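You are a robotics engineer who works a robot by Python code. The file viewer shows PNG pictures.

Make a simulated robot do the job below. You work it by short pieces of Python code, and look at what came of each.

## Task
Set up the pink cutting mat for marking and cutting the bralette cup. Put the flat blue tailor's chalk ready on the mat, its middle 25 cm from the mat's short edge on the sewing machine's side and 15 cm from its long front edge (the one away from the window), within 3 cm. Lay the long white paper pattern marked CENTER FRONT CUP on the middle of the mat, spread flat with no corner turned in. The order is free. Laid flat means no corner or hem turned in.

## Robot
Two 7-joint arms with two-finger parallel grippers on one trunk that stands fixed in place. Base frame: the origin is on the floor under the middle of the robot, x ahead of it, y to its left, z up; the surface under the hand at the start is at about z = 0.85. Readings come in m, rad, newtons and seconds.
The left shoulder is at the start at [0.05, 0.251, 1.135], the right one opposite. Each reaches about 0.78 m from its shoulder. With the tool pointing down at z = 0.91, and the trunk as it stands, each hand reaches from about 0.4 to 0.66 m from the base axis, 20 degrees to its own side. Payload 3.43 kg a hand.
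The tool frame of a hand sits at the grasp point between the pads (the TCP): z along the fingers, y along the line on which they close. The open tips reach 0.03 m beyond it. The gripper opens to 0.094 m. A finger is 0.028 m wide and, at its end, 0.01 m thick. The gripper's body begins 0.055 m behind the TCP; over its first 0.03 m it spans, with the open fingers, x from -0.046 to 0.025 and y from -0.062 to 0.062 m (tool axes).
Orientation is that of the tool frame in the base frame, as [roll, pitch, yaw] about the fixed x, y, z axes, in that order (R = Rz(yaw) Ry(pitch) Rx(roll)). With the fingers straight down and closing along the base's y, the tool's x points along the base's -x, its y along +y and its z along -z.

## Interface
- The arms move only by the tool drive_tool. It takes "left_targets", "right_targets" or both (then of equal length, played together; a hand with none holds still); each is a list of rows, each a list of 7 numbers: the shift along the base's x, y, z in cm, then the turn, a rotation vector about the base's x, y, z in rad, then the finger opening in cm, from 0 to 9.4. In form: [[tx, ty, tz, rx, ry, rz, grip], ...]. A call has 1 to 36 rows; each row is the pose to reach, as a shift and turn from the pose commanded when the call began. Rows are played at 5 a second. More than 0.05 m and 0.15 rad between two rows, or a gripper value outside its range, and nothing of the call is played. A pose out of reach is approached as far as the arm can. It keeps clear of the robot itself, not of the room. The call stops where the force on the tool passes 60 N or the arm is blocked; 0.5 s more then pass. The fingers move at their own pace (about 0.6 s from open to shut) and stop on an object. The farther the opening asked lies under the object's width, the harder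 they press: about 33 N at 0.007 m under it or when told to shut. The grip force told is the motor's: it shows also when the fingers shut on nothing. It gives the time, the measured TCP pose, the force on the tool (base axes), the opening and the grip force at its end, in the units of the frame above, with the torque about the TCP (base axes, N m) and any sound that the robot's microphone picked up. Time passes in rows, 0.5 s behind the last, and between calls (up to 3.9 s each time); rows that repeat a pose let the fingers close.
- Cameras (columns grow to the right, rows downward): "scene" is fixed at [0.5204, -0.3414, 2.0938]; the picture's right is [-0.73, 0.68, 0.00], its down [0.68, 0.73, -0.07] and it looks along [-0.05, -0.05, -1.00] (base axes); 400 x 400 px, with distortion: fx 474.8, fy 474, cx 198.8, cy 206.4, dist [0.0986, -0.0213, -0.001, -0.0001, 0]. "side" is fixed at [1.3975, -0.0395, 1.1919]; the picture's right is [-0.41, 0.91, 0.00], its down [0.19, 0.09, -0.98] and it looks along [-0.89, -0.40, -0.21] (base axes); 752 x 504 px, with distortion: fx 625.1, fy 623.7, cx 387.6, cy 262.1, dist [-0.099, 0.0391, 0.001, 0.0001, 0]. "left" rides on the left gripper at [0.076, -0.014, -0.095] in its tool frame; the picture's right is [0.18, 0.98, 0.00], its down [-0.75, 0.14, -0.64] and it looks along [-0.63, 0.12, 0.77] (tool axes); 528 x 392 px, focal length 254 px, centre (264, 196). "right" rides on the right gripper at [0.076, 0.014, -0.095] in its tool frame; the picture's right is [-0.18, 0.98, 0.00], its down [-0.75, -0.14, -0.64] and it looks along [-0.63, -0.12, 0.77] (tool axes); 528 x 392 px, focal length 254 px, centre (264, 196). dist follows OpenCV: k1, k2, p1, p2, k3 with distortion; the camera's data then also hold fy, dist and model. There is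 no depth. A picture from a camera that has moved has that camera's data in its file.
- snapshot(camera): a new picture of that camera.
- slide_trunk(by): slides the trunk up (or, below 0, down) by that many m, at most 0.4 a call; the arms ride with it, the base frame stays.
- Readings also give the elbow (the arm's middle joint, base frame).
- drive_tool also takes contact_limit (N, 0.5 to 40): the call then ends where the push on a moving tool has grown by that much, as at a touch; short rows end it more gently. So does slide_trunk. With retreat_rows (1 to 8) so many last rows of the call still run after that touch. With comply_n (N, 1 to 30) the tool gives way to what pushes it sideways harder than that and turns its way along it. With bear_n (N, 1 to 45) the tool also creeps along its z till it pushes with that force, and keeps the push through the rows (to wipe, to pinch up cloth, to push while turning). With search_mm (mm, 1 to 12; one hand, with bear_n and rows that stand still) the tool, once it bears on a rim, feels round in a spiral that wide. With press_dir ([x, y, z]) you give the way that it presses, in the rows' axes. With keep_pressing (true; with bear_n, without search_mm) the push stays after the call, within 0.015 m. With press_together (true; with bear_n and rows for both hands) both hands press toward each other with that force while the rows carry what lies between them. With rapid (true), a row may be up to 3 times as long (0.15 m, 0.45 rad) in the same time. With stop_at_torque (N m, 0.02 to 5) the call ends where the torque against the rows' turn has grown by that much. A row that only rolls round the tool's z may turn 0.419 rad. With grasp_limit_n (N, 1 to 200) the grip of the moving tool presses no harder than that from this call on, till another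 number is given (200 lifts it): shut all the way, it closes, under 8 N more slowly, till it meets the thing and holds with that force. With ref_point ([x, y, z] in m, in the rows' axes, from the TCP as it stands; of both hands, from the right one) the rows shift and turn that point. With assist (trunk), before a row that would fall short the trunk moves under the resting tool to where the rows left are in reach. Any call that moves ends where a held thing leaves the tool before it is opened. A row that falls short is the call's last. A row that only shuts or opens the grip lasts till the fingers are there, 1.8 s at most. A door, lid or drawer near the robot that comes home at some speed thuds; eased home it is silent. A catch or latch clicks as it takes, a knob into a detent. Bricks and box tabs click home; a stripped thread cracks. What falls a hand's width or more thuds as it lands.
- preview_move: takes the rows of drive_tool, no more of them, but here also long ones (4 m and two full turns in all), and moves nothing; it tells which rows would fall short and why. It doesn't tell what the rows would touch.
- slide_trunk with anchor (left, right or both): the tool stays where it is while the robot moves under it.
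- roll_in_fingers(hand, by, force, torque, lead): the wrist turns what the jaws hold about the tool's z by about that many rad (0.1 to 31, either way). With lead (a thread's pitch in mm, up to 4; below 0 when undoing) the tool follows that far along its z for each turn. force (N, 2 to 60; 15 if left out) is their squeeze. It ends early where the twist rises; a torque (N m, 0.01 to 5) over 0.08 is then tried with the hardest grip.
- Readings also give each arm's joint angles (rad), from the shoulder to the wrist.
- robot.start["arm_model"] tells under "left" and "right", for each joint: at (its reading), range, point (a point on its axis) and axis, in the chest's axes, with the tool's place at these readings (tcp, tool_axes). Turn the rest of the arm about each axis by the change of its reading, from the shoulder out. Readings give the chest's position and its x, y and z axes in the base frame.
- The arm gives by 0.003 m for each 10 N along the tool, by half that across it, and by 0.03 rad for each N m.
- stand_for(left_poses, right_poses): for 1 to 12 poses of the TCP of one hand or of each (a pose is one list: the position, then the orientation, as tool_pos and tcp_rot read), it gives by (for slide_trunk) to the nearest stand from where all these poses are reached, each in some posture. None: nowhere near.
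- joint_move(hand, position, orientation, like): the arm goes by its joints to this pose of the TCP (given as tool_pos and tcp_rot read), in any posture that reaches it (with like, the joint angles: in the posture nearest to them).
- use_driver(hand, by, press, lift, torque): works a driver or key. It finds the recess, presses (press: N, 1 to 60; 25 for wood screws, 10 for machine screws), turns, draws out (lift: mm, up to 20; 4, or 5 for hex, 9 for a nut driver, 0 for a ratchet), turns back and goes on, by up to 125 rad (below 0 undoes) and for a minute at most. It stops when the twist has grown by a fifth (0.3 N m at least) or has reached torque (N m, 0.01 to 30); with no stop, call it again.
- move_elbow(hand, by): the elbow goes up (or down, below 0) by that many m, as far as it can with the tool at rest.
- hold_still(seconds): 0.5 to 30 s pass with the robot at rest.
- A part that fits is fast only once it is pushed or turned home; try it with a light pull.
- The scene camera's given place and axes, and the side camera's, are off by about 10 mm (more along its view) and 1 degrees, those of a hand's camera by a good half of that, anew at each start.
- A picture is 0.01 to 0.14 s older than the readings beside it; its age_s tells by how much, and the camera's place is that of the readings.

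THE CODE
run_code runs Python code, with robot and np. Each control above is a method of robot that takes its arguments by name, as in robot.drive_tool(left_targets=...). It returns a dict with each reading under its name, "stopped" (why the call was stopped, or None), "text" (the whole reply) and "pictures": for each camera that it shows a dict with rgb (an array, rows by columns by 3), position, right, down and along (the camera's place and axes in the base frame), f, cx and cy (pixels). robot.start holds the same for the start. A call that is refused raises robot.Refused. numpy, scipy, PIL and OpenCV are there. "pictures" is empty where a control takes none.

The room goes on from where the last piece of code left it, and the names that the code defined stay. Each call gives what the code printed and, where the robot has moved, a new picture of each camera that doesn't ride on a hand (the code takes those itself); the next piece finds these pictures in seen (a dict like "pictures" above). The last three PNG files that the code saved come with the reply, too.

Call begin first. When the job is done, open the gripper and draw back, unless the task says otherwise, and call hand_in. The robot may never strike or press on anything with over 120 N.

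Request:
begin()

```text
The code runs in /workdir/runs/start0.
clock: 0.0
left_tool_pos: [0.3391, -0.042, 1.1218]
left_tcp_rot: [-3.141, 0.001, -3.141]
left_ft_force: [0.1, 0.9, 0.1]
left_wrist_torque: [0.01, 0.01, -0.03]
left_opening: 0.0941
left_gripper_force: 0.1
left_joint angles: [2.187, 0.038, -1.644, 1.539, -0.955, 1.55, -1.669]
left_elbow: [0.2931, 0.2432, 1.3059]
right_tool_pos: [0.1317, -0.4944, 1.0943]
right_tcp_rot: [3.141, 0.0, -3.141]
right_ft_force: [-0.5, 0.5, -0.1]
right_wrist_torque: [0.0, -0.01, -0.04]
right_opening: 0.0944
right_gripper_force: 0.1
right_joint angles: [1.824, 0.101, 1.073, 2.218, 1.077, 1.772, 0.707]
right_elbow: [0.331, -0.2977, 1.2178]
trunk travel left (down, up): [-0.35, 0.082]
chest position: [0.0001, -0.0005, 1.1343]
chest axes: [[1.0, 0.0002, 0.0], [-0.0002, 1.0, 0.0], [0.0, 0.0, 1.0]]
at 0 s; pictures: scene, side
```

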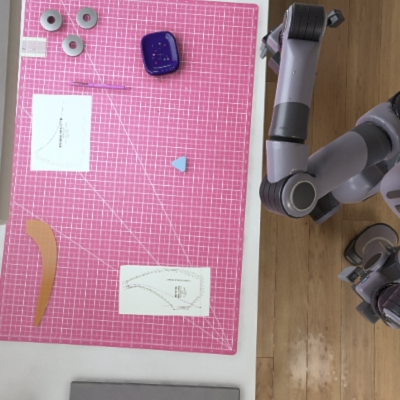

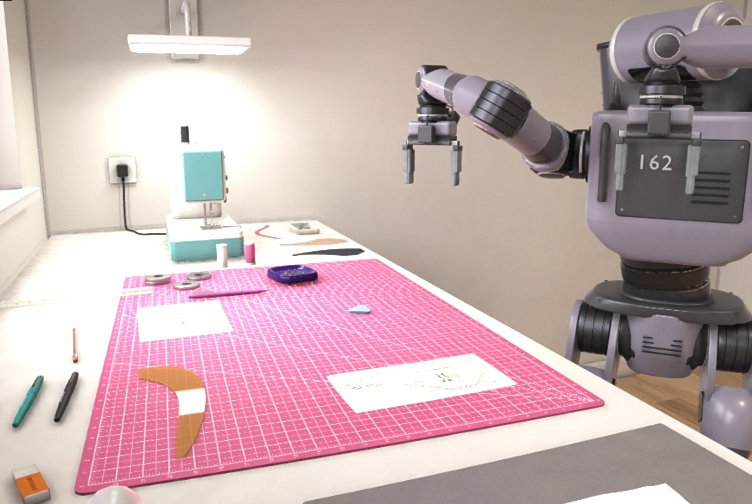

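```python
import numpy as np, cv2
from PIL import Image
S=robot.start
print(S.keys())
for k,v in S['pictures'].items():
    print(k,{a:b for a,b in v.items() if a!='rgb'})
print(S['arm_model'])
im=S['pictures']['scene']['rgb']
Image.fromarray(im).resize((1200,1200),Image.LANCZOS).save('a.png')
im=S['pictures']['side']['rgb']
Image.fromarray(im).resize((1504,1008),Image.LANCZOS).save('b.png')
```

```text
dict_keys(['stopped', 'text', 'clock', 'left_tool_pos', 'left_tcp_rot', 'left_ft_force', 'left_wrist_torque', 'left_opening', 'left_gripper_force', 'left_joint angles', 'left_elbow', 'right_tool_pos', 'right_tcp_rot', 'right_ft_force', 'right_wrist_torque', 'right_opening', 'right_gripper_force', 'right_joint angles', 'right_elbow', 'trunk travel left (down, up)', 'chest position', 'chest axes', 'pictures', 'arm_model'])
scene {'position': array([ 0.5204, -0.3414,  2.0938]), 'right': array([-0.732 ,  0.6814,  0.    ]), 'down': array([ 0.6795,  0.73  , -0.0732]), 'along': array([-0.0499, -0.0536, -0.9973]), 'f': 474.8, 'cx': 198.8, 'cy': 206.4, 'fy': 474.0, 'dist': array([ 0.0986, -0.0213, -0.001 , -0.0001,  0.    ]), 'model': 'radial', 'age_s': 0.13}
right {'position': array([ 0.0543, -0.4787,  1.1896]), 'right': array([ 0.1844,  0.9829, -0.001 ]), 'down': array([ 0.7536, -0.1407,  0.642 ]), 'along': array([ 0.6309, -0.1191, -0.7667]), 'f': 253.9, 'cx': 264.0, 'cy': 196.0, 'age_s': 0.115}
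left {'position': array([ 0.2625, -0.0572,  1.2156]), 'right': array([-0.1857,  0.9826, -0.0021]), 'down': array([0.7532, 0.1437, 0.6419]), 'along': array([ 0.6311,  0.1175, -0.7668]), 'f': 253.9, 'cx': 264.0, 'cy': 196.0, 'age_s': 0.13}
side {'position': array([ 1.3975, -0.0395,  1.1919]), 'right': array([-0.4071,  0.9134,  0.    ]), 'down': array([ 0.1948,  0.0868, -0.977 ]), 'along': array([-0.8924, -0.3977, -0.2133]), 'f': 625.1, 'cx': 387.6, 'cy': 262.1, 'fy': 623.7, 'dist': array([-0.099 ,  0.0391,  0.001 ,  0.0001,  0.    ]), 'model': 'radial', 'age_s': 0.112}
{'left': {'at': [2.1869, 0.03822, -1.64427, 1.53973, -0.954, 1.55038, -1.66888], 'range': [[-1.15192, 2.96706], [-0.40143, 2.56563], [-2.56563, 2.56563], [0.03491, 2.51327], [-2.86234, 2.86234], [-2.00713, 2.00713], [-3.00197, 3.00197]], 'point': [[0.05, 0.1867, 0.0], [0.05, 0.2511, 0.0], [0.1228, 0.2545, 0.0516], [0.2942, 0.2426, 0.1711], [0.3195, 0.1523, 0.1808], [0.3389, -0.0426, 0.1769], [0.3389, -0.0426, 0.1219]], 'axis': [[0.0, -1.0, 0.0], [-0.5779, 0.0, 0.8161], [-0.8155, -0.0382, -0.5775], [0.5741, 0.0734, -0.8155], [-0.0988, 0.9949, 0.0199], [0.9951, 0.0989, 0.0001], [-0.0001, 0.0005, 1.0]], 'slides': [False, False, False, False, False, False, False], 'tcp': [0.3389, -0.0427, -0.0131], 'tool_axes': [[-1.0, -0.001, -0.0001], [-0.001, 1.0, -0.0005], [0.0001, -0.0005, -1.0]]}, 'right': {'at': [1.82457, 0.10123, 1.0732, 2.21849, 1.07739, 1.77186, 0.70651], 'range': [[-1.15192, 2.96706], [-0.40143, 2.56563], [-2.56563, 2.56563], [0.03491, 2.51327], [-2.86234, 2.86234], [-2.00713, 2.00713], [-3.00197, 3.00197]], 'point': [[0.05, -0.1867, 0.0], [0.05, -0.2511, 0.0], [0.136, -0.2602, 0.0223], [0.3325, -0.2987, 0.0831], [0.2767, -0.3695, 0.1108], [0.1308, -0.4941, 0.15], [0.1308, -0.4941, 0.095]], 'axis': [[0.0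, -1.0, 0.0], [0.251, 0.0, -0.968], [0.963, -0.101, 0.2497], [0.1739, -0.4749, -0.8627], [-0.7451, -0.6362, 0.2], [0.6494, -0.7605, 0.0004], [0.0001, -0.0005, -1.0]], 'slides': [False, False, False, False, False, False, False], 'tcp': [0.1308, -0.4942, -0.04], 'tool_axes': [[-1.0, -0.0004, -0.0001], [-0.0004, 1.0, -0.0005], [0.0001, -0.0005, -1.0]]}}
at 0 s; pictures: a.png, b.png
```

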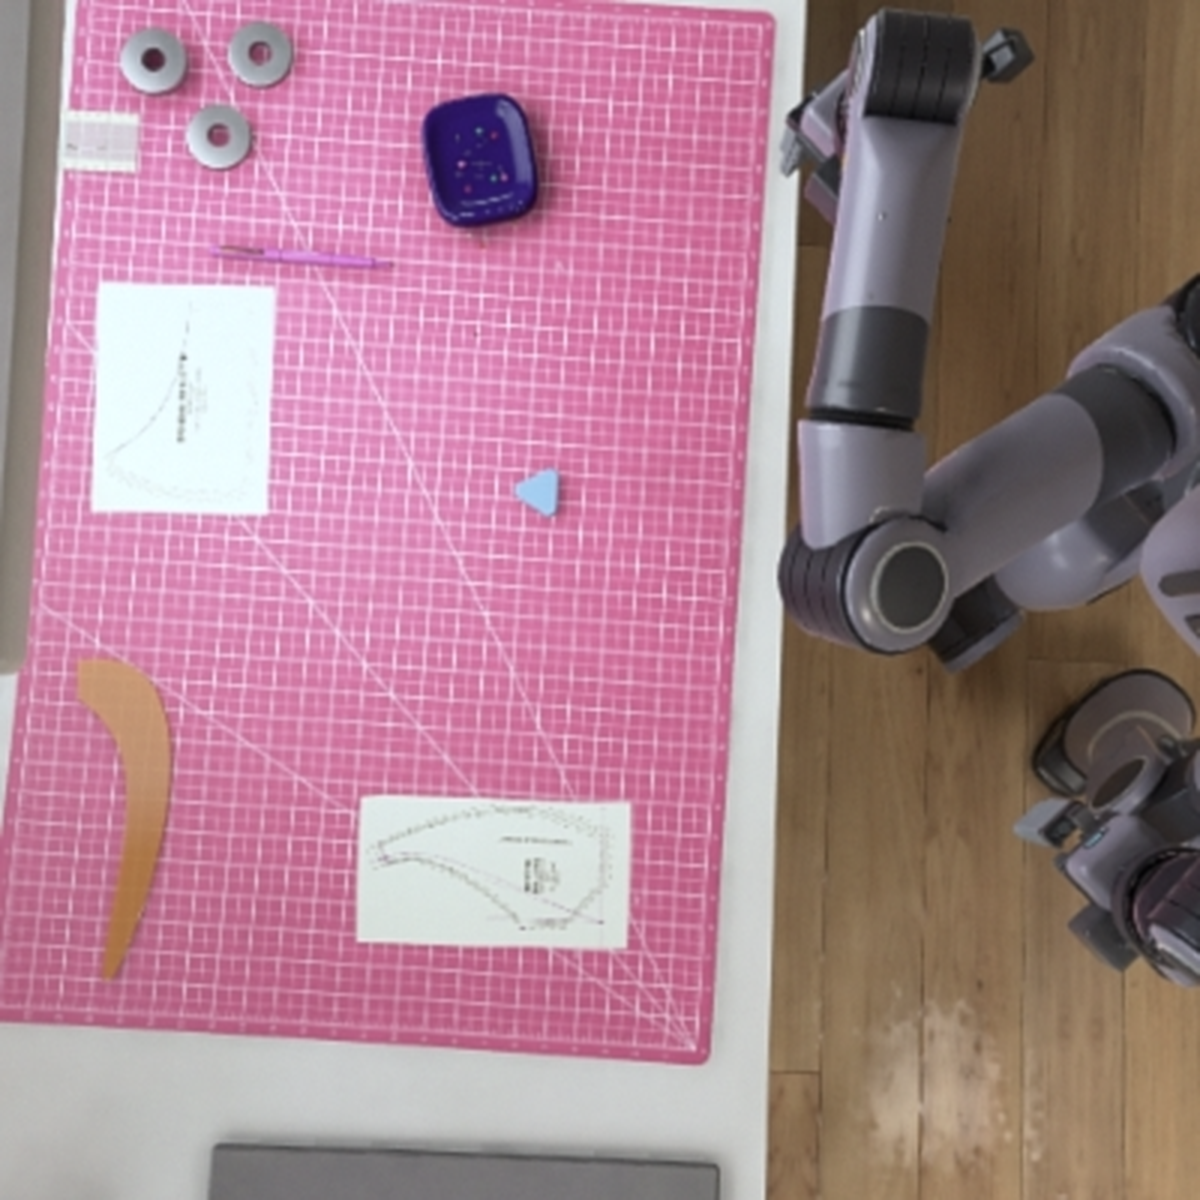

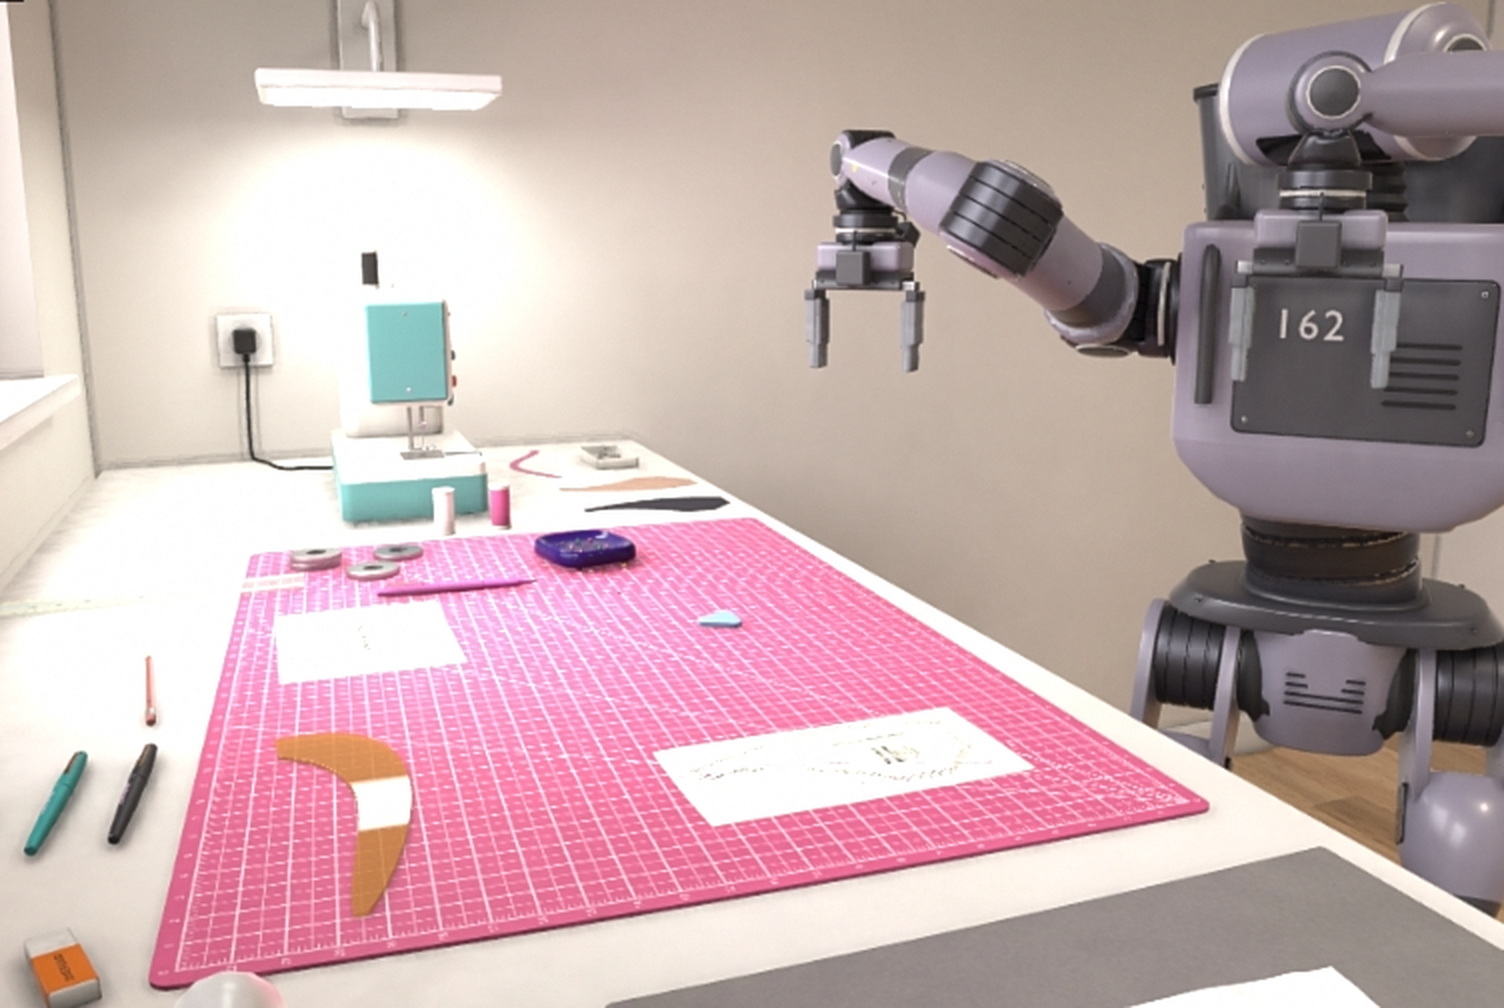

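```python
def ray(cam,u,v):
    fx=cam['f'];fy=cam.get('fy',fx)
    K=np.array([[fx,0,cam['cx']],[0,fy,cam['cy']],[0,0,1.]])
    d=cam.get('dist',np.zeros(5))
    p=cv2.undistortPoints(np.array([[[u,v]]],float),K,np.array(d,float))[0,0]
    r=p[0]*np.array(cam['right'])+p[1]*np.array(cam['down'])+np.array(cam['along'])
    return r/np.linalg.norm(r)
def hit(cam,u,v,z=0.85):
    r=ray(cam,u,v);o=np.array(cam['position'])
    return o+r*(z-o[2])/r[2]
def proj(cam,P):
    fx=cam['f'];fy=cam.get('fy',fx)
    K=np.array([[fx,0,cam['cx']],[0,fy,cam['cy']],[0,0,1.]])
    d=cam.get('dist',np.zeros(5))
    R=np.array([cam['right'],cam['down'],cam['along']])
    q=(np.atleast_2d(P)-np.array(cam['position']))@R.T
    return cv2.projectPoints(q.astype(float),np.zeros(3),np.zeros(3),K,np.array(d,float))[0][:,0]
sc=S['pictures']['scene'];sd=S['pictures']['side']
for n,(u,v) in dict(matFR=(776,12),matFL=(708,1066),matBL=(0,1020),matB=(76,10),chalk=(540,492),p1=(360,797),p2=(631,803),p3=(627,948),p4=(358,940),q1=(99,282),q2=(275,288),q3=(268,514),q4=(92,511),dish=(480,160),pen=(392,264),tabl=(805,100),tabl2=(768,1100)).items():
    print(n,hit(sc,(u+.5)/3-.5,(v+.5)/3-.5).round(3))
for n,(u,v) in dict(matFR=(757,518),matFL=(1213,808),matBL=(148,988),matBR=(252,552),chalk=(720,620),p1=(655,752),p2=(948,708),p3=(1033,768),p4=(712,826)).items():
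    print(n,hit(sd,(u+.5)/2-.5,(v+.5)/2-.5).round(3))
Image.fromarray(S['pictures']['left']['rgb']).resize((1056,784),Image.LANCZOS).save('a.png')
Image.fromarray(S['pictures']['right']['rgb']).resize((1056,784),Image.LANCZOS).save('b.png')
```

```text
matFR [-0.027 -0.697  0.85 ]
matFL [ 0.648 -0.066  0.85 ]
matBL [ 1.055 -0.503  0.85 ]
matB [ 0.427 -1.114  0.85 ]
chalk [ 0.418 -0.526  0.85 ]
p1 [ 0.713 -0.436  0.85 ]
p2 [ 0.545 -0.272  0.85 ]
p3 [ 0.632 -0.184  0.85 ]
p4 [ 0.795 -0.347  0.85 ]
q1 [ 0.575 -0.923  0.85 ]
q2 [ 0.466 -0.817  0.85 ]
q3 [ 0.606 -0.673  0.85 ]
q4 [ 0.715 -0.777  0.85 ]
dish [ 0.255 -0.779  0.85 ]
pen [ 0.376 -0.764  0.85 ]
tabl [ 0.008 -0.622  0.85 ]
tabl2 [ 0.63  -0.012  0.85 ]
matFR [-0.061 -0.716  0.85 ]
matFL [ 0.624 -0.081  0.85 ]
matBL [ 1.045 -0.527  0.85 ]
matBR [ 0.357 -1.182  0.85 ]
chalk [ 0.377 -0.552  0.85 ]
p1 [ 0.685 -0.45   0.85 ]
p2 [ 0.517 -0.287  0.85 ]
p3 [ 0.606 -0.201  0.85 ]
p4 [ 0.772 -0.361  0.85 ]
at 0 s; pictures: a.png, b.png
```

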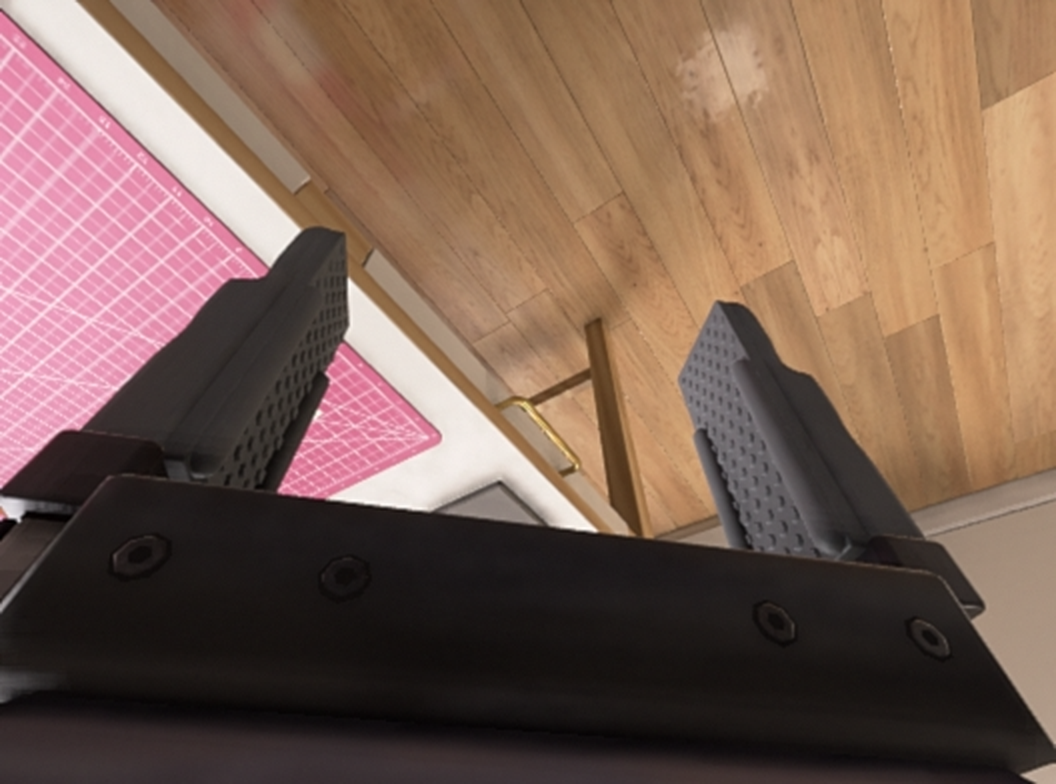

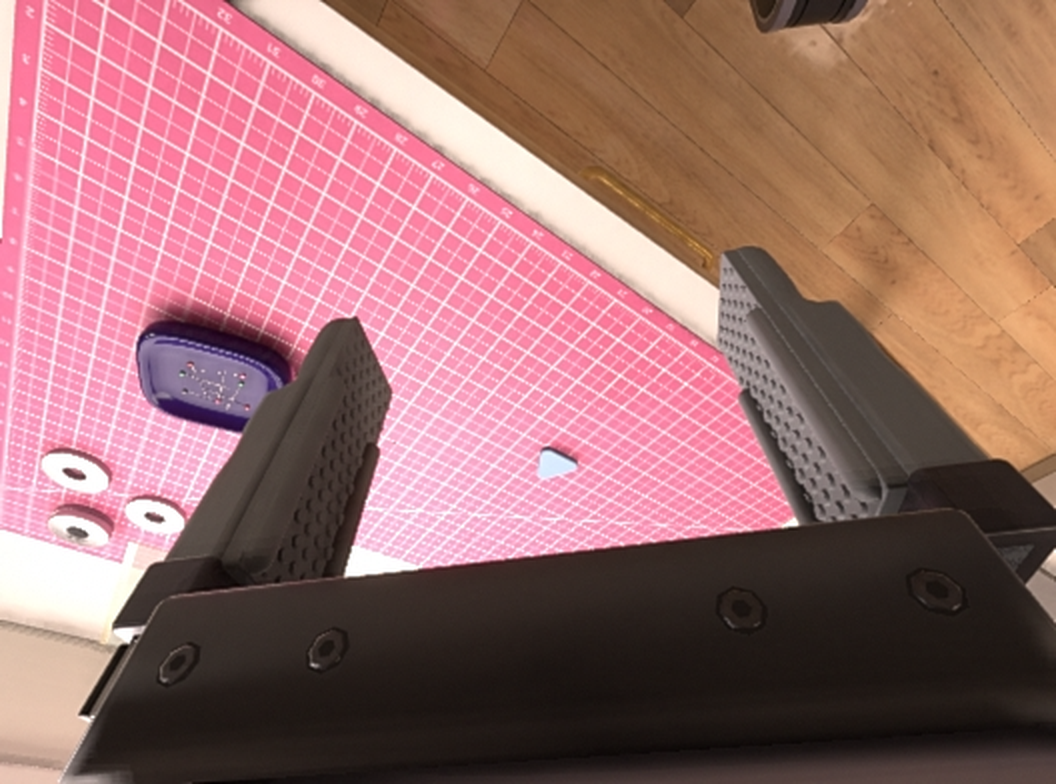

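```python
from scipy.spatial.transform import Rotation as Rot
last=dict(S)
def upd(r):
    global last
    for k,v in r.items():
        if k!='pictures': last[k]=v
    return r
def pose(h='right'):
    return np.array(last[h+'_tool_pos'],float),Rot.from_euler('xyz',last[h+'_tcp_rot'])
def Rdown(yaw=0,tilt=0,roll=0):
    # yaw: heading of the tool's -x (camera view dir); tilt>0: fingers point outward along heading
    R0=Rot.from_matrix(np.diag([-1.,1,-1]))
    return Rot.from_euler('z',yaw,degrees=True)*Rot.from_euler('y',-tilt,degrees=True)*Rot.from_euler('x',roll,degrees=True)*R0
def rows_to(p,R,g,h='right',step=0.03,rstep=0.1,hold=0,p0=None,R0=None):
    if p0 is None: p0,R0=pose(h)
    dp=np.array(p,float)-p0; rv=(R*R0.inv()).as_rotvec()
    n=int(max(1,np.ceil(np.linalg.norm(dp)/step),np.ceil(np.linalg.norm(rv)/rstep)))
    rows=[list(dp*100*(i+1)/n)+list(rv*(i+1)/n)+[g] for i in range(n)]
    return rows+[rows[-1]]*hold
def brief(r,h='right'):
    print('stop:',r.get('stopped'),'| t',r.get('clock'),'pos',np.round(r[h+'_tool_pos'],4),'rot',np.round(r[h+'_tcp_rot'],3),'F',r[h+'_ft_force'],'T',r[h+'_wrist_torque'],'open',r[h+'_opening'],'gf',r[h+'_gripper_force'],'elbow',r[h+'_elbow'],'chest',r.get('chest position'))
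def go(p,R,g,h='right',step=0.03,rstep=0.1,hold=1,**kw):
    rows=rows_to(p,R,g,h,step,rstep,hold)
    assert len(rows)<=36,len(rows)
    r=upd(robot.drive_tool(**{h+'_targets':rows},**kw)); brief(r,h); return r
def prev(p,R,g=9.4,h='right'):
    r=robot.preview_move(**{h+'_targets':rows_to(p,R,g,h,0.04,0.14)}); print(r['text']); return r
def snap(c,name=None,s=2):
    r=robot.snapshot(camera=c); pic=r['pictures'][c]
    if name:
        im=Image.fromarray(pic['rgb']); im.resize((im.width*s,im.height*s),Image.LANCZOS).save(name)
    return pic
print(Rdown(0,20).as_matrix().round(2))
prev([0.30,-0.50,1.05],Rdown(0,0))
prev([0.55,-0.30,1.0],Rdown(-20,0))
prev([0.507,-0.608,0.88],Rdown(-45,0))
```

```text
[[-0.94  0.    0.34]
 [ 0.    1.    0.  ]
 [-0.34  0.   -0.94]]
every row is in reach
every row is in reach
right hand would fall short: row 12 (row 12: joint 7 at its end (1 is at the shoulder); short by 0.004 m and 0.0 rad; another posture of the arm reaches the last pose; with assist the robot looks for a place from which the rows are in reach)
at 0 s; pictures: scene, side
```

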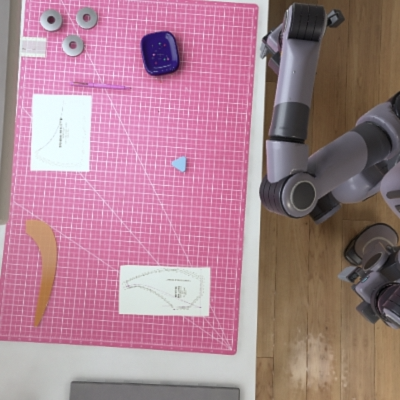

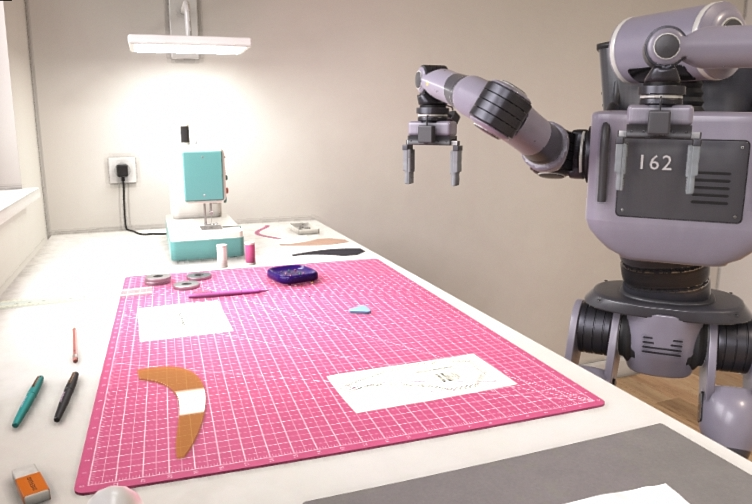

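```python
go([0.34,0.15,1.15],Rdown(0,0),9.4,'left')
go([0.20,-0.55,1.03],Rdown(0,0),9.4)
c1=snap('right','a.png')
go([0.36,-0.53,0.98],Rdown(0,0),9.4)
c2=snap('right','b.png')
```

```text
stop: None | t 2.0 pos [0.3374 0.1497 1.1495] rot [-3.139e+00  1.000e-03  3.141e+00] F [-0.1, 1.0, 0.5] T [0.03, 0.01, -0.01] open 0.0941 gf 0.0 elbow [0.2436, 0.4192, 1.2864] chest [0.0001, -0.0007, 1.1345]
stop: None | t 3.4 pos [ 0.1977 -0.5497  1.028 ] rot [ 3.141  0.    -3.141] F [0.8, 0.0, 0.0] T [0.03, 0.01, 0.01] open 0.0944 gf 0.1 elbow [0.3398, -0.2987, 1.1851] chest [0.0004, 0.0001, 1.1336]
stop: None | t 4.9 pos [ 0.3609 -0.5304  0.9822] rot [ 3.141e+00 -2.000e-03  3.142e+00] F [-0.3, 0.5, -0.2] T [0.01, -0.03, 0.0] open 0.0944 gf 0.0 elbow [0.346, -0.2445, 1.1502] chest [0.0006, 0.0, 1.1336]
at 5 s; pictures: scene, side, a.png, b.png
```

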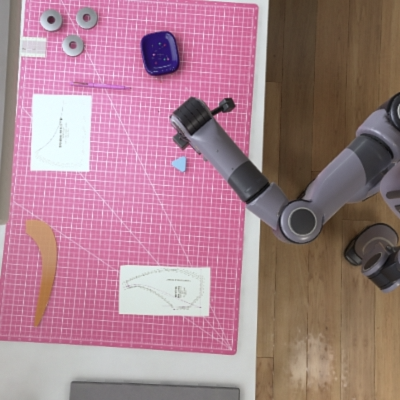

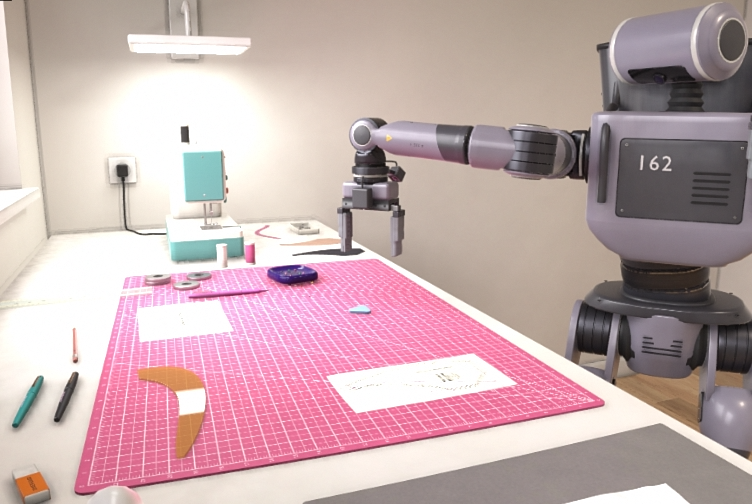

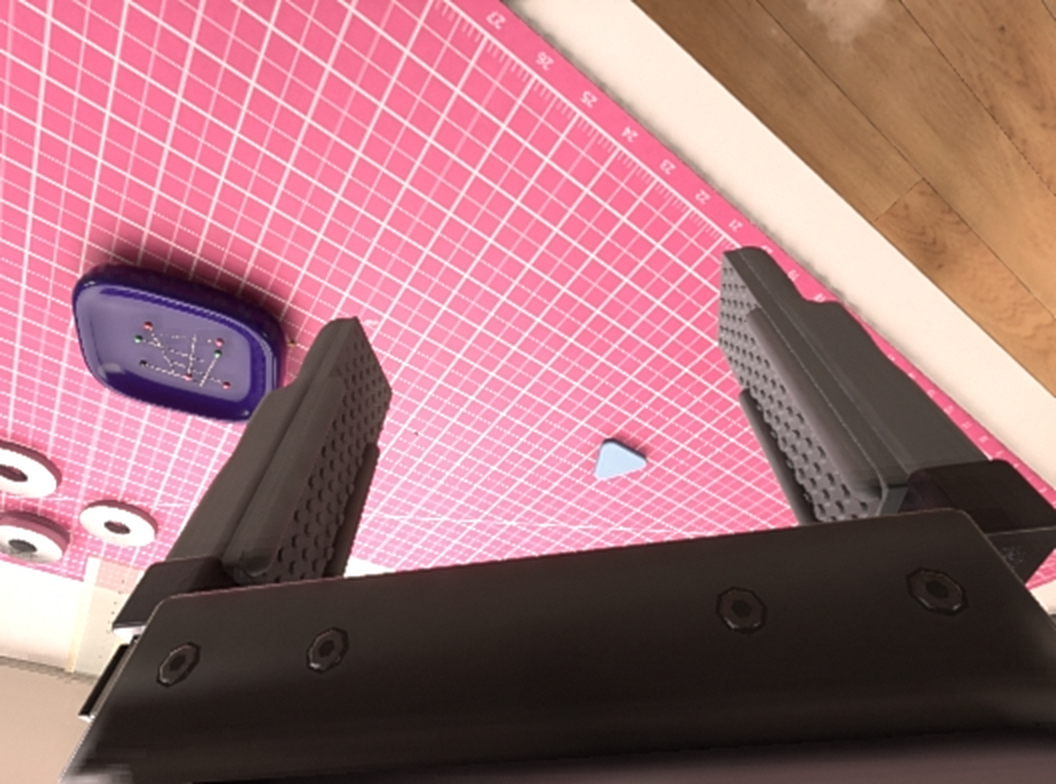

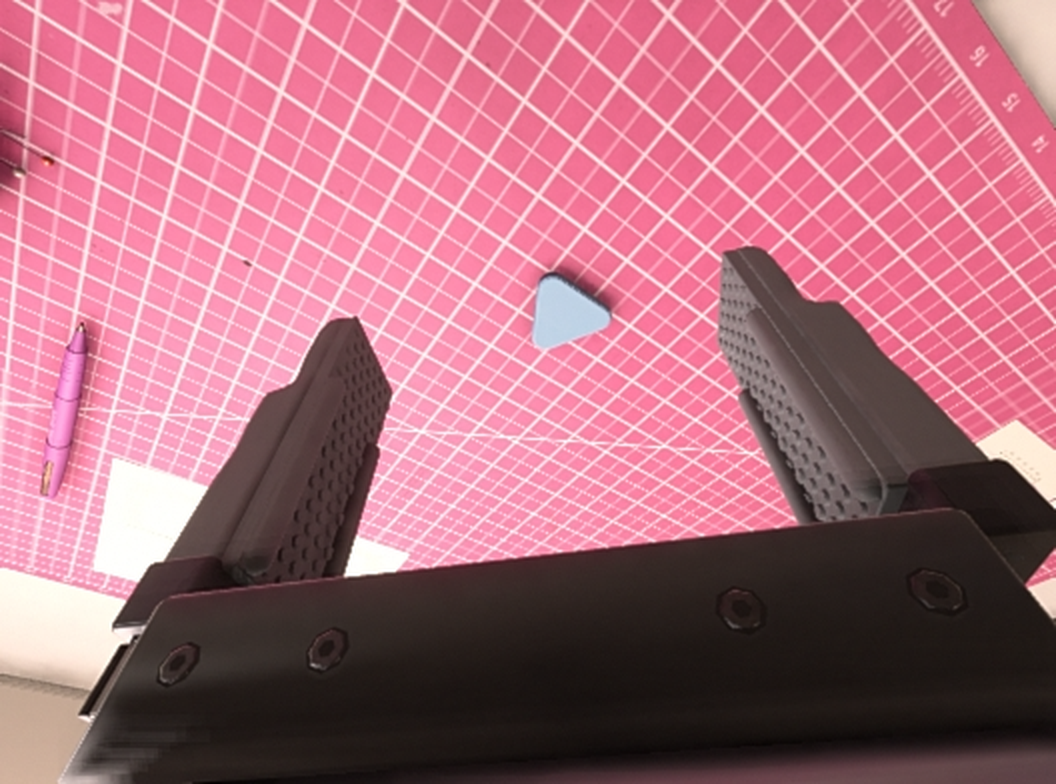

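```python
for c,(u,v) in ((c1,(618,459)),(c2,(568,314)),(S['pictures']['right'],(556,463))):
    print(hit(c,(u+.5)/2-.5,(v+.5)/2-.5,0.857).round(4))
go([0.58,-0.27,0.97],Rdown(-20,0),9.4)
c3=snap('right','a.png')
```

```text
[ 0.419  -0.5193  0.857 ]
[ 0.418  -0.5201  0.857 ]
[ 0.4202 -0.5206  0.857 ]
stop: None | t 8.7 pos [ 0.573  -0.277   0.9705] rot [-3.138e+00  1.000e-03  2.803e+00] F [0.9, 0.2, 0.8] T [0.03, 0.0, 0.03] open 0.0944 gf 0.1 elbow [0.3155, -0.163, 1.2353] chest [-0.0001, 0.0002, 1.1356]
at 9 s; pictures: scene, side, a.png
```

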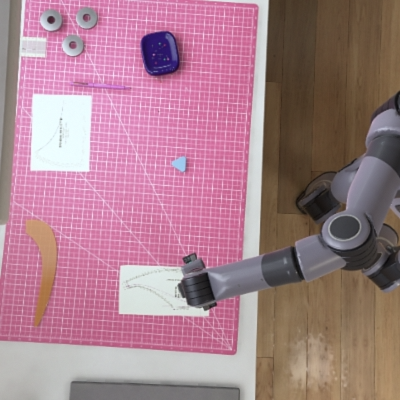

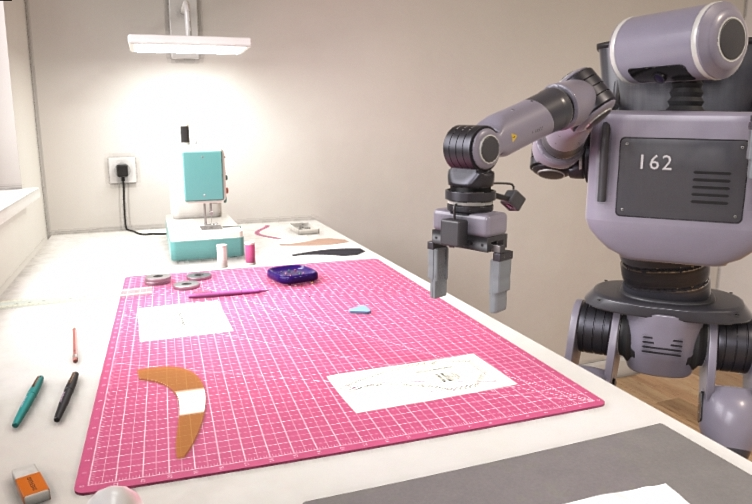

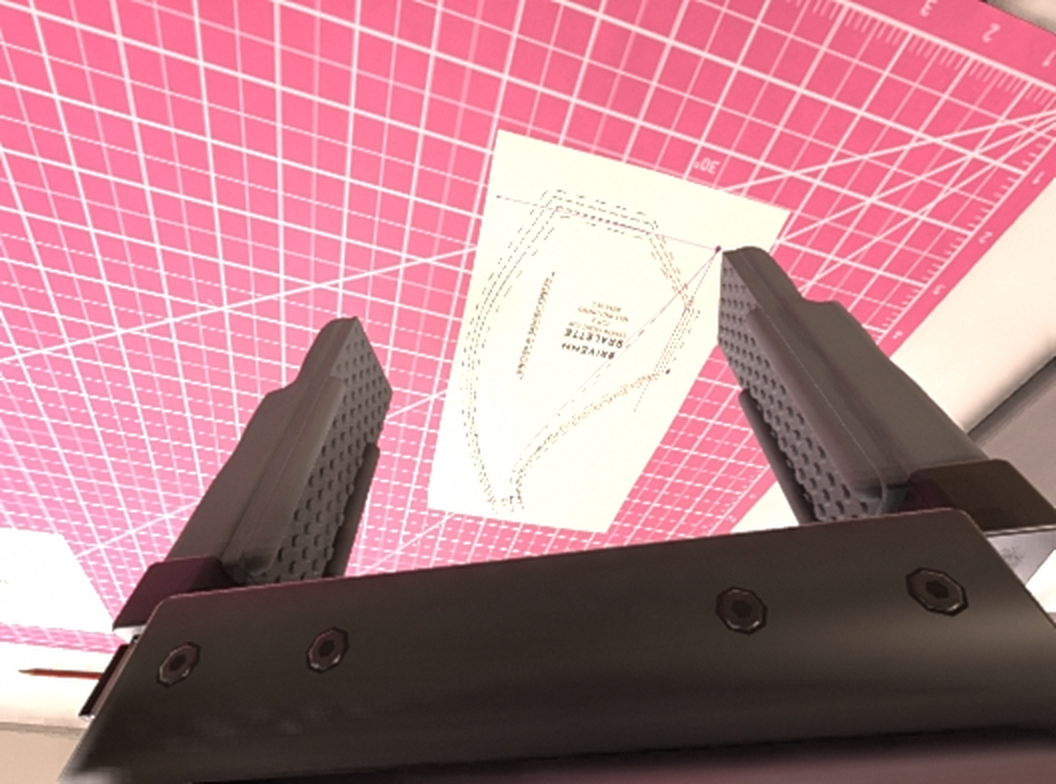

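```python
print(last['text'])
go([0.60,-0.28,0.915],Rdown(-30,0),9.4)
print(last['text'])
c4=snap('right','a.png')
def ortho(cam,c,ex,ey,w,h,res,z=0.852):
    xs=np.arange(-w/2,w/2,res);ys=np.arange(-h/2,h/2,res)
    X,Y=np.meshgrid(xs,ys)
    P=np.array([c[0],c[1],z])+X[...,None]*np.array([*ex,0])+Y[...,None]*np.array([*ey,0])
    uv=proj(cam,P.reshape(-1,3)).reshape(*X.shape,2).astype(np.float32)
    return cv2.remap(cam['rgb'],uv[...,0],uv[...,1],cv2.INTER_CUBIC)
ea=np.array([0.73,0.683]);eb=np.array([0.683,-0.73])
Image.fromarray(ortho(c4,(0.64,-0.28),-ea,-eb,0.16,0.16,0.00016)).save('b.png')
```

```text
clock: 8.7
left_tool_pos: [0.3374, 0.1494, 1.1494]
left_tcp_rot: [-3.141, 0.001, -3.141]
left_ft_force: [0.2, -0.4, 0.9]
left_wrist_torque: [0.02, 0.0, 0.03]
left_opening: 0.0941
left_gripper_force: 0.1
left_joint angles: [2.238, 0.66, -1.63, 1.927, -0.953, 1.71, -1.843]
left_elbow: [0.2461, 0.4161, 1.2865]
right_tool_pos: [0.573, -0.277, 0.9705]
right_tcp_rot: [-3.138, 0.001, 2.803]
right_ft_force: [0.9, 0.2, 0.8]
right_wrist_torque: [0.03, 0.0, 0.03]
right_opening: 0.0944
right_gripper_force: 0.1
right_joint angles: [1.979, -0.34, 2.344, 1.07, 0.899, 1.267, 3.012]
right_elbow: [0.3155, -0.163, 1.2353]
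right hand out of reach, approached as far as the arm can: row 12 (row 12: the arm would meet the robot's body; short by 0.013 m and 0.017 rad)
right joints allow a turn about the tool's z of: [0.0, -6.109]
trunk travel left (down, up): [-0.35, 0.082]
chest position: [-0.0001, 0.0002, 1.1356]
chest axes: [[1.0, 0.0, 0.0001], [0.0, 1.0, 0.0001], [-0.0001, -0.0001, 1.0]]
stop: None | t 9.0 pos [ 0.573  -0.277   0.9705] rot [-3.140e+00  1.000e-03  2.805e+00] F [-0.6, -0.7, -0.8] T [0.03, -0.01, -0.05] open 0.0944 gf 0.0 elbow [0.3177, -0.1651, 1.2362] chest [0.0, 0.0003, 1.1356]
clock: 9.0
left_tool_pos: [0.3375, 0.1496, 1.1494]
left_tcp_rot: [-3.141, 0.001, -3.141]
left_ft_force: [-0.1, 0.4, 0.2]
left_wrist_torque: [0.01, 0.0, -0.01]
left_opening: 0.0941
left_gripper_force: 0.1
left_joint angles: [2.238, 0.66, -1.63, 1.927, -0.953, 1.71, -1.843]
left_elbow: [0.2461, 0.4161, 1.2865]
right_tool_pos: [0.573, -0.277, 0.9705]
right_tcp_rot: [-3.14, 0.001, 2.805]
right_ft_force: [-0.6, -0.7, -0.8]
right_wrist_torque: [0.03, -0.01, -0.05]
right_opening: 0.0944
right_gripper_force: 0.0
right_joint angles: [1.981, -0.34, 2.346, 1.072, 0.901, 1.265, 3.009]
right_elbow: [0.3177, -0.1651, 1.2362]
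right hand out of reach, approached as far as the arm can: row 1 (row 1: the arm would meet the robot's body; short by 0.021 m and 0.07 rad)
right joints allow a turn about the tool's z of: [0.0, -6.109]
trunk travel left (down, up): [-0.35, 0.082]
chest position: [0.0, 0.0003, 1.1356]
chest axes: [[1.0, 0.0, 0.0], [0.0, 1.0, 0.0], [0.0, 0.0, 1.0]]
at 9 s; pictures: scene, side, a.png, b.png
```

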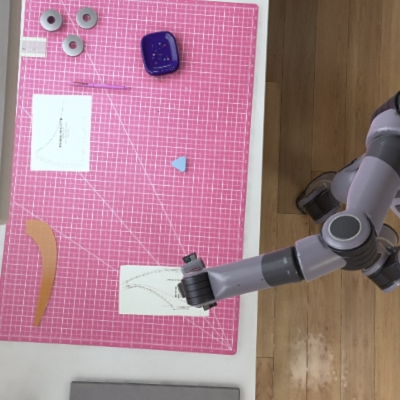

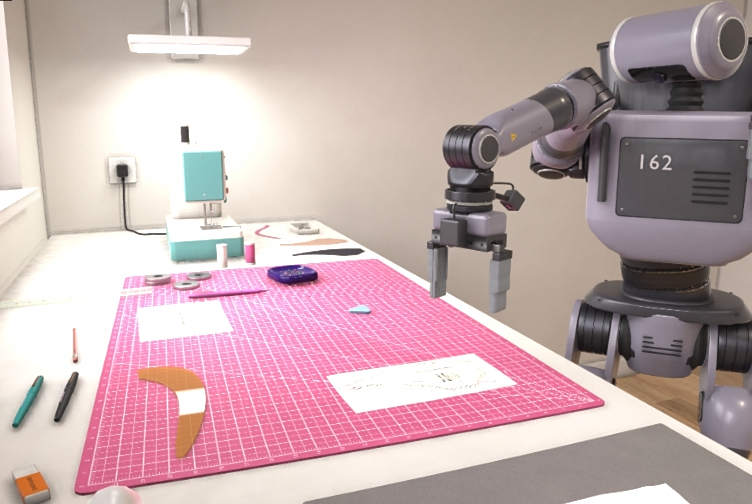

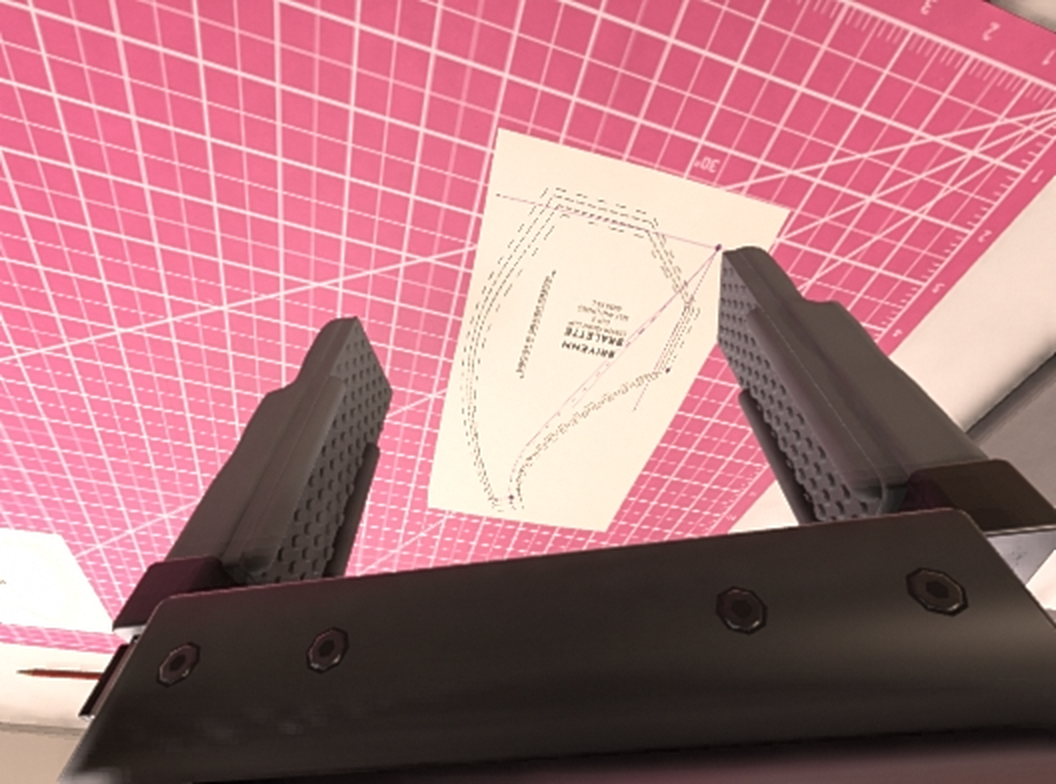

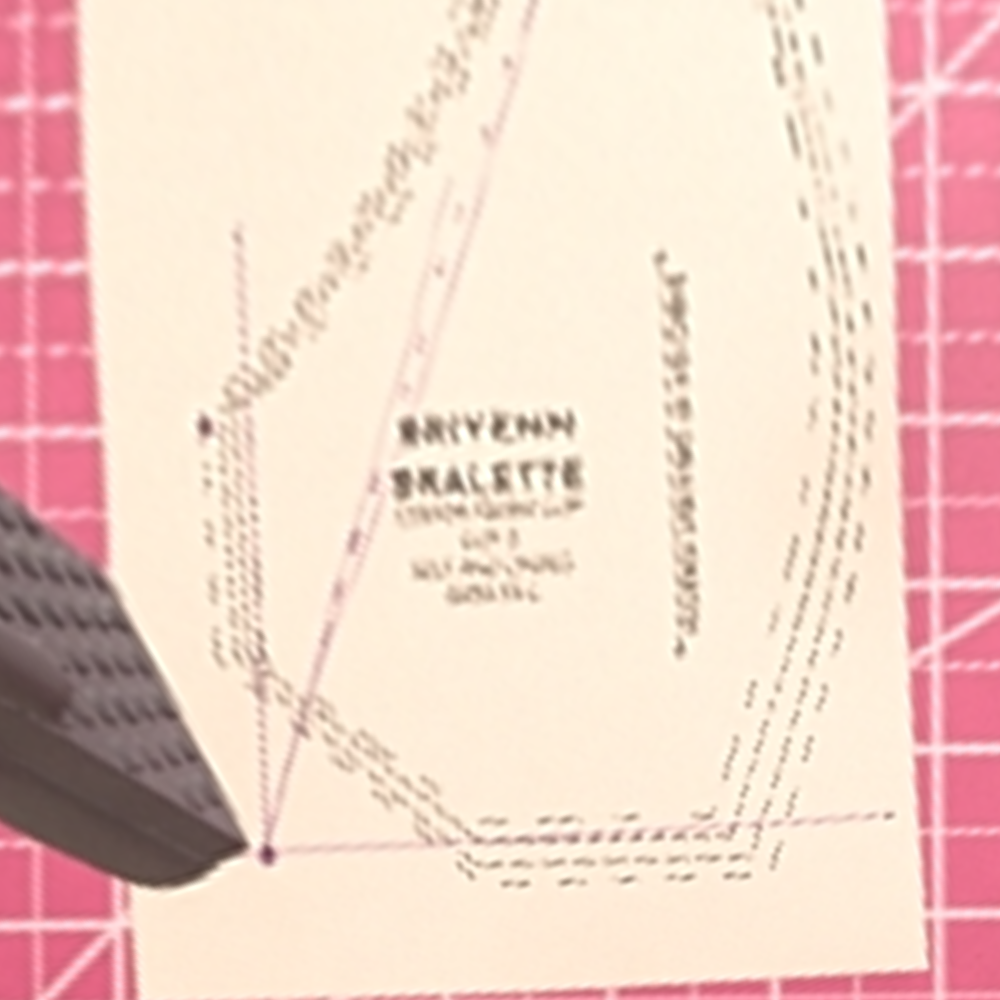

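```python
AM=S['arm_model']['right']
def fk(q,chest=None):
    if chest is None: chest=np.array(last['chest position'])
    R=np.eye(3);t=np.zeros(3);pts=[]
    for i in range(7):
        p=np.array(AM['point'][i]);a=np.array(AM['axis'][i]);a=a/np.linalg.norm(a)
        pts.append(R@p+t+chest)
        Ri=Rot.from_rotvec(a*(q[i]-AM['at'][i])).as_matrix()
        t=R@(p-Ri@p)+t;R=R@Ri
    return R@np.array(AM['tcp'])+t+chest,R@np.array(AM['tool_axes']).T,pts
p,R,pts=fk(last['right_joint angles']);print(p,pose()[0],pts[3]);print(R.round(2),pose()[1].as_matrix().round(2))
from scipy.optimize import least_squares
rng_=np.array(AM['range'])
def ik(p,R,q0,chest=None,w=0.01):
    q0=np.array(q0,float)
    def f(q):
        a,b,_=fk(q,chest)
        return np.r_[(a-p)*10,Rot.from_matrix(b@R.as_matrix().T).as_rotvec(),w*(q-q0)]
    s=least_squares(f,np.clip(q0,rng_[:,0]+.051,rng_[:,1]-.051),bounds=(rng_[:,0]+.05,rng_[:,1]-.05))
    e=f(s.x);return s.x,np.linalg.norm(e[:3])/10,np.linalg.norm(e[3:6]),fk(s.x,chest)[2][3]
q0=[1.6,0.2,1.6,1.2,1.4,1.5,0]
for P in ([0.42,-0.52,0.88],[0.26,-0.63,0.88],[0.61,-0.26,0.88],[0.46,-0.55,0.88],[0.66,-0.31,0.88]):
  for yaw in (-90,-45,0,45,90,135,180):
    q,e1,e2,el=ik(np.array(P),Rdown(yaw),q0);print(P,yaw,q.round(2),round(e1,4),round(e2,3),el.round(2))
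```

```text
[ 0.57263438 -0.27730813  0.97189665] [ 0.573  -0.277   0.9705] [ 0.31726651 -0.16505796  1.23656524]
[[-0.94  0.33  0.  ]
 [ 0.33  0.94 -0.  ]
 [-0.   -0.   -1.  ]] [[-0.94  0.33  0.  ]
 [ 0.33  0.94 -0.  ]
 [-0.   -0.   -1.  ]]
[0.42, -0.52, 0.88] -90 [ 1.61 -0.07  1.84  1.46  1.5   1.31 -2.95] 0.0 0.001 [ 0.35 -0.25  1.14]
[0.42, -0.52, 0.88] -45 [ 1.55 -0.08  1.76  1.46  1.58  1.38  2.54] 0.0 0.0 [ 0.35 -0.25  1.12]
[0.42, -0.52, 0.88] 0 [ 1.55 -0.08  1.76  1.46  1.58  1.38  1.76] 0.0 0.0 [ 0.35 -0.25  1.12]
[0.42, -0.52, 0.88] 45 [ 1.54 -0.08  1.76  1.46  1.58  1.38  0.97] 0.0 0.0 [ 0.35 -0.25  1.12]
[0.42, -0.52, 0.88] 90 [ 1.54 -0.08  1.75  1.46  1.58  1.38  0.19] 0.0 0.0 [ 0.35 -0.25  1.12]
[0.42, -0.52, 0.88] 135 [ 1.54 -0.08  1.75  1.46  1.58  1.39 -0.6 ] 0.0 0.0 [ 0.35 -0.25  1.12]
[0.42, -0.52, 0.88] 180 [ 1.54 -0.08  1.75  1.46  1.58  1.39 -1.38] 0.0 0.0 [ 0.35 -0.25  1.12]
[0.26, -0.63, 0.88] -90 [ 2.52  0.76  2.32  1.59  0.08  0.61 -2.7 ] 0.0 0.0 [ 0.18 -0.47  1.29]
[0.26, -0.63, 0.88] -45 [1.55 0.29 1.77 1.59 1.59 1.37 2.04] 0.0 0.0 [ 0.33 -0.36  1.13]
[0.26, -0.63, 0.88] 0 [1.55 0.29 1.77 1.59 1.59 1.38 1.25] 0.0 0.0 [ 0.33 -0.36  1.13]
[0.26, -0.63, 0.88] 45 [1.55 0.29 1.77 1.59 1.6  1.38 0.47] 0.0 0.0 [ 0.33 -0.36  1.12]
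[0.26, -0.63, 0.88] 90 [ 1.54  0.29  1.76  1.59  1.61  1.39 -0.32] 0.0 0.0 [ 0.33 -0.35  1.12]
[0.26, -0.63, 0.88] 135 [ 1.53  0.29  1.76  1.59  1.62  1.4  -1.1 ] 0.0 0.0 [ 0.33 -0.35  1.12]
[0.26, -0.63, 0.88] 180 [ 1.51  0.28  1.74  1.59  1.64  1.42 -1.89] 0.0 0.0 [ 0.33 -0.35  1.11]
[0.61, -0.26, 0.88] -90 [ 1.51 -0.32  1.75  0.7   1.45  1.4  -1.94] 0.0 0.0 [ 0.34 -0.18  1.12]
[0.61, -0.26, 0.88] -45 [ 1.79 -0.35  2.3   1.16  1.4   0.99  2.95] 0.009 0.364 [ 0.33 -0.16  1.19]
[0.61, -0.26, 0.88] 0 [ 1.49 -0.33  1.68  0.7   1.52  1.43  2.77] 0.0 0.0 [ 0.34 -0.17  1.11]
[0.61, -0.26, 0.88] 45 [ 1.49 -0.33  1.69  0.7   1.51  1.42  1.98] 0.0 0.0 [ 0.34 -0.17  1.11]
[0.61, -0.26, 0.88] 90 [ 1.5  -0.33  1.69  0.7   1.5   1.42  1.2 ] 0.0 0.0 [ 0.34 -0.17  1.11]
[0.61, -0.26, 0.88] 135 [ 1.5  -0.32  1.7   0.7   1.5   1.42  0.41] 0.0 0.0 [ 0.34 -0.17  1.11]
[0.61, -0.26, 0.88] 180 [ 1.5  -0.32  1.72  0.7   1.48  1.41 -0.37] 0.0 0.0 [ 0.34 -0.17  1.11]
[0.46, -0.55, 0.88] -90 [ 1.57  0.07  1.81  1.16  1.48  1.35 -2.79] 0.0 0.0 [ 0.35 -0.29  1.13]
[0.46, -0.55, 0.88] -45 [1.52 0.06 1.73 1.16 1.56 1.41 2.7 ] 0.0 0.0 [ 0.35 -0.29  1.12]
[0.46, -0.55, 0.88] 0 [1.52 0.06 1.73 1.16 1.55 1.4  1.92] 0.0 0.0 [ 0.35 -0.29  1.12]
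[0.46, -0.55, 0.88] 45 [1.52 0.06 1.74 1.16 1.55 1.4  1.13] 0.0 0.0 [ 0.35 -0.29  1.12]
[0.46, -0.55, 0.88] 90 [1.52 0.06 1.74 1.16 1.55 1.4  0.34] 0.0 0.0 [ 0.35 -0.29  1.12]
[0.46, -0.55, 0.88] 135 [ 1.53  0.06  1.75  1.16  1.54  1.4  -0.44] 0.0 0.0 [ 0.35 -0.29  1.12]
[0.46, -0.55, 0.88] 180 [ 1.53  0.07  1.75  1.16  1.53  1.39 -1.23] 0.0 0.0 [ 0.35 -0.29  1.12]
[0.66, -0.31, 0.88] -90 [ 1.47  0.03  1.71  0.14  1.46  1.33 -1.74] 0.0066 0.122 [ 0.35 -0.28  1.1 ]
[0.66, -0.31, 0.88] -45 [ 1.62 -0.25  2.04  0.91  1.57  1.04  2.95] 0.0137 0.439 [ 0.34 -0.19  1.14]
[0.66, -0.31, 0.88] 0 [1.46 0.02 1.63 0.17 1.54 1.33 2.95] 0.0066 0.122 [ 0.35 -0.28  1.1 ]
[0.66, -0.31, 0.88] 45 [1.47 0.03 1.69 0.14 1.48 1.33 2.19] 0.0066 0.122 [ 0.35 -0.28  1.1 ]
[0.66, -0.31, 0.88] 90 [1.47 0.03 1.69 0.14 1.48 1.33 1.4 ] 0.0066 0.122 [ 0.35 -0.28  1.1 ]
[0.66, -0.31, 0.88] 135 [1.47 0.03 1.69 0.14 1.47 1.33 0.62] 0.0066 0.122 [ 0.35 -0.28  1.1 ]
[0.66, -0.31, 0.88] 180 [ 1.47  0.03  1.7   0.14  1.47  1.33 -0.17] 0.0066 0.122 [ 0.35 -0.28  1.1 ]
at 9 s; pictures: none, as the robot has not moved
```

```python
go([0.50,-0.36,0.98],Rdown(45,0),9.4)
print(last['right_joint angles'])
c5=snap('right','a.png')
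go([0.39,-0.55,0.94],Rdown(45,0),9.4)
print(last['right_joint angles'])
c6=snap('right','b.png')
Image.fromarray(np.hstack([ortho(c,(0.419,-0.52),(1,0),(0,-1),0.1,0.1,0.0002,z=0.857) for c in (c2,c6)])).save('c.png')
```

```text
stop: None | t 11.9 pos [ 0.4994 -0.3606  0.9817] rot [-3.14   0.005 -2.359] F [-0.5, -1.1, -0.2] T [-0.01, 0.04, -0.04] open 0.0944 gf 0.1 elbow [0.2945, -0.197, 1.2992] chest [0.0001, 0.0004, 1.136]
[2.204, -0.218, 2.464, 1.457, 0.764, 1.07, 1.628]
stop: None | t 14.1 pos [ 0.3898 -0.5493  0.94  ] rot [ 3.141e+00 -3.000e-03 -2.351e+00] F [-0.7, -0.2, -0.9] T [-0.02, 0.0, -0.03] open 0.0944 gf 0.0 elbow [0.3062, -0.3106, 1.272] chest [0.0, 0.0005, 1.136]
[2.098, 0.152, 2.18, 1.518, 0.899, 1.011, 1.051]
at 14 s; pictures: scene, side, a.png, b.png, c.png
```

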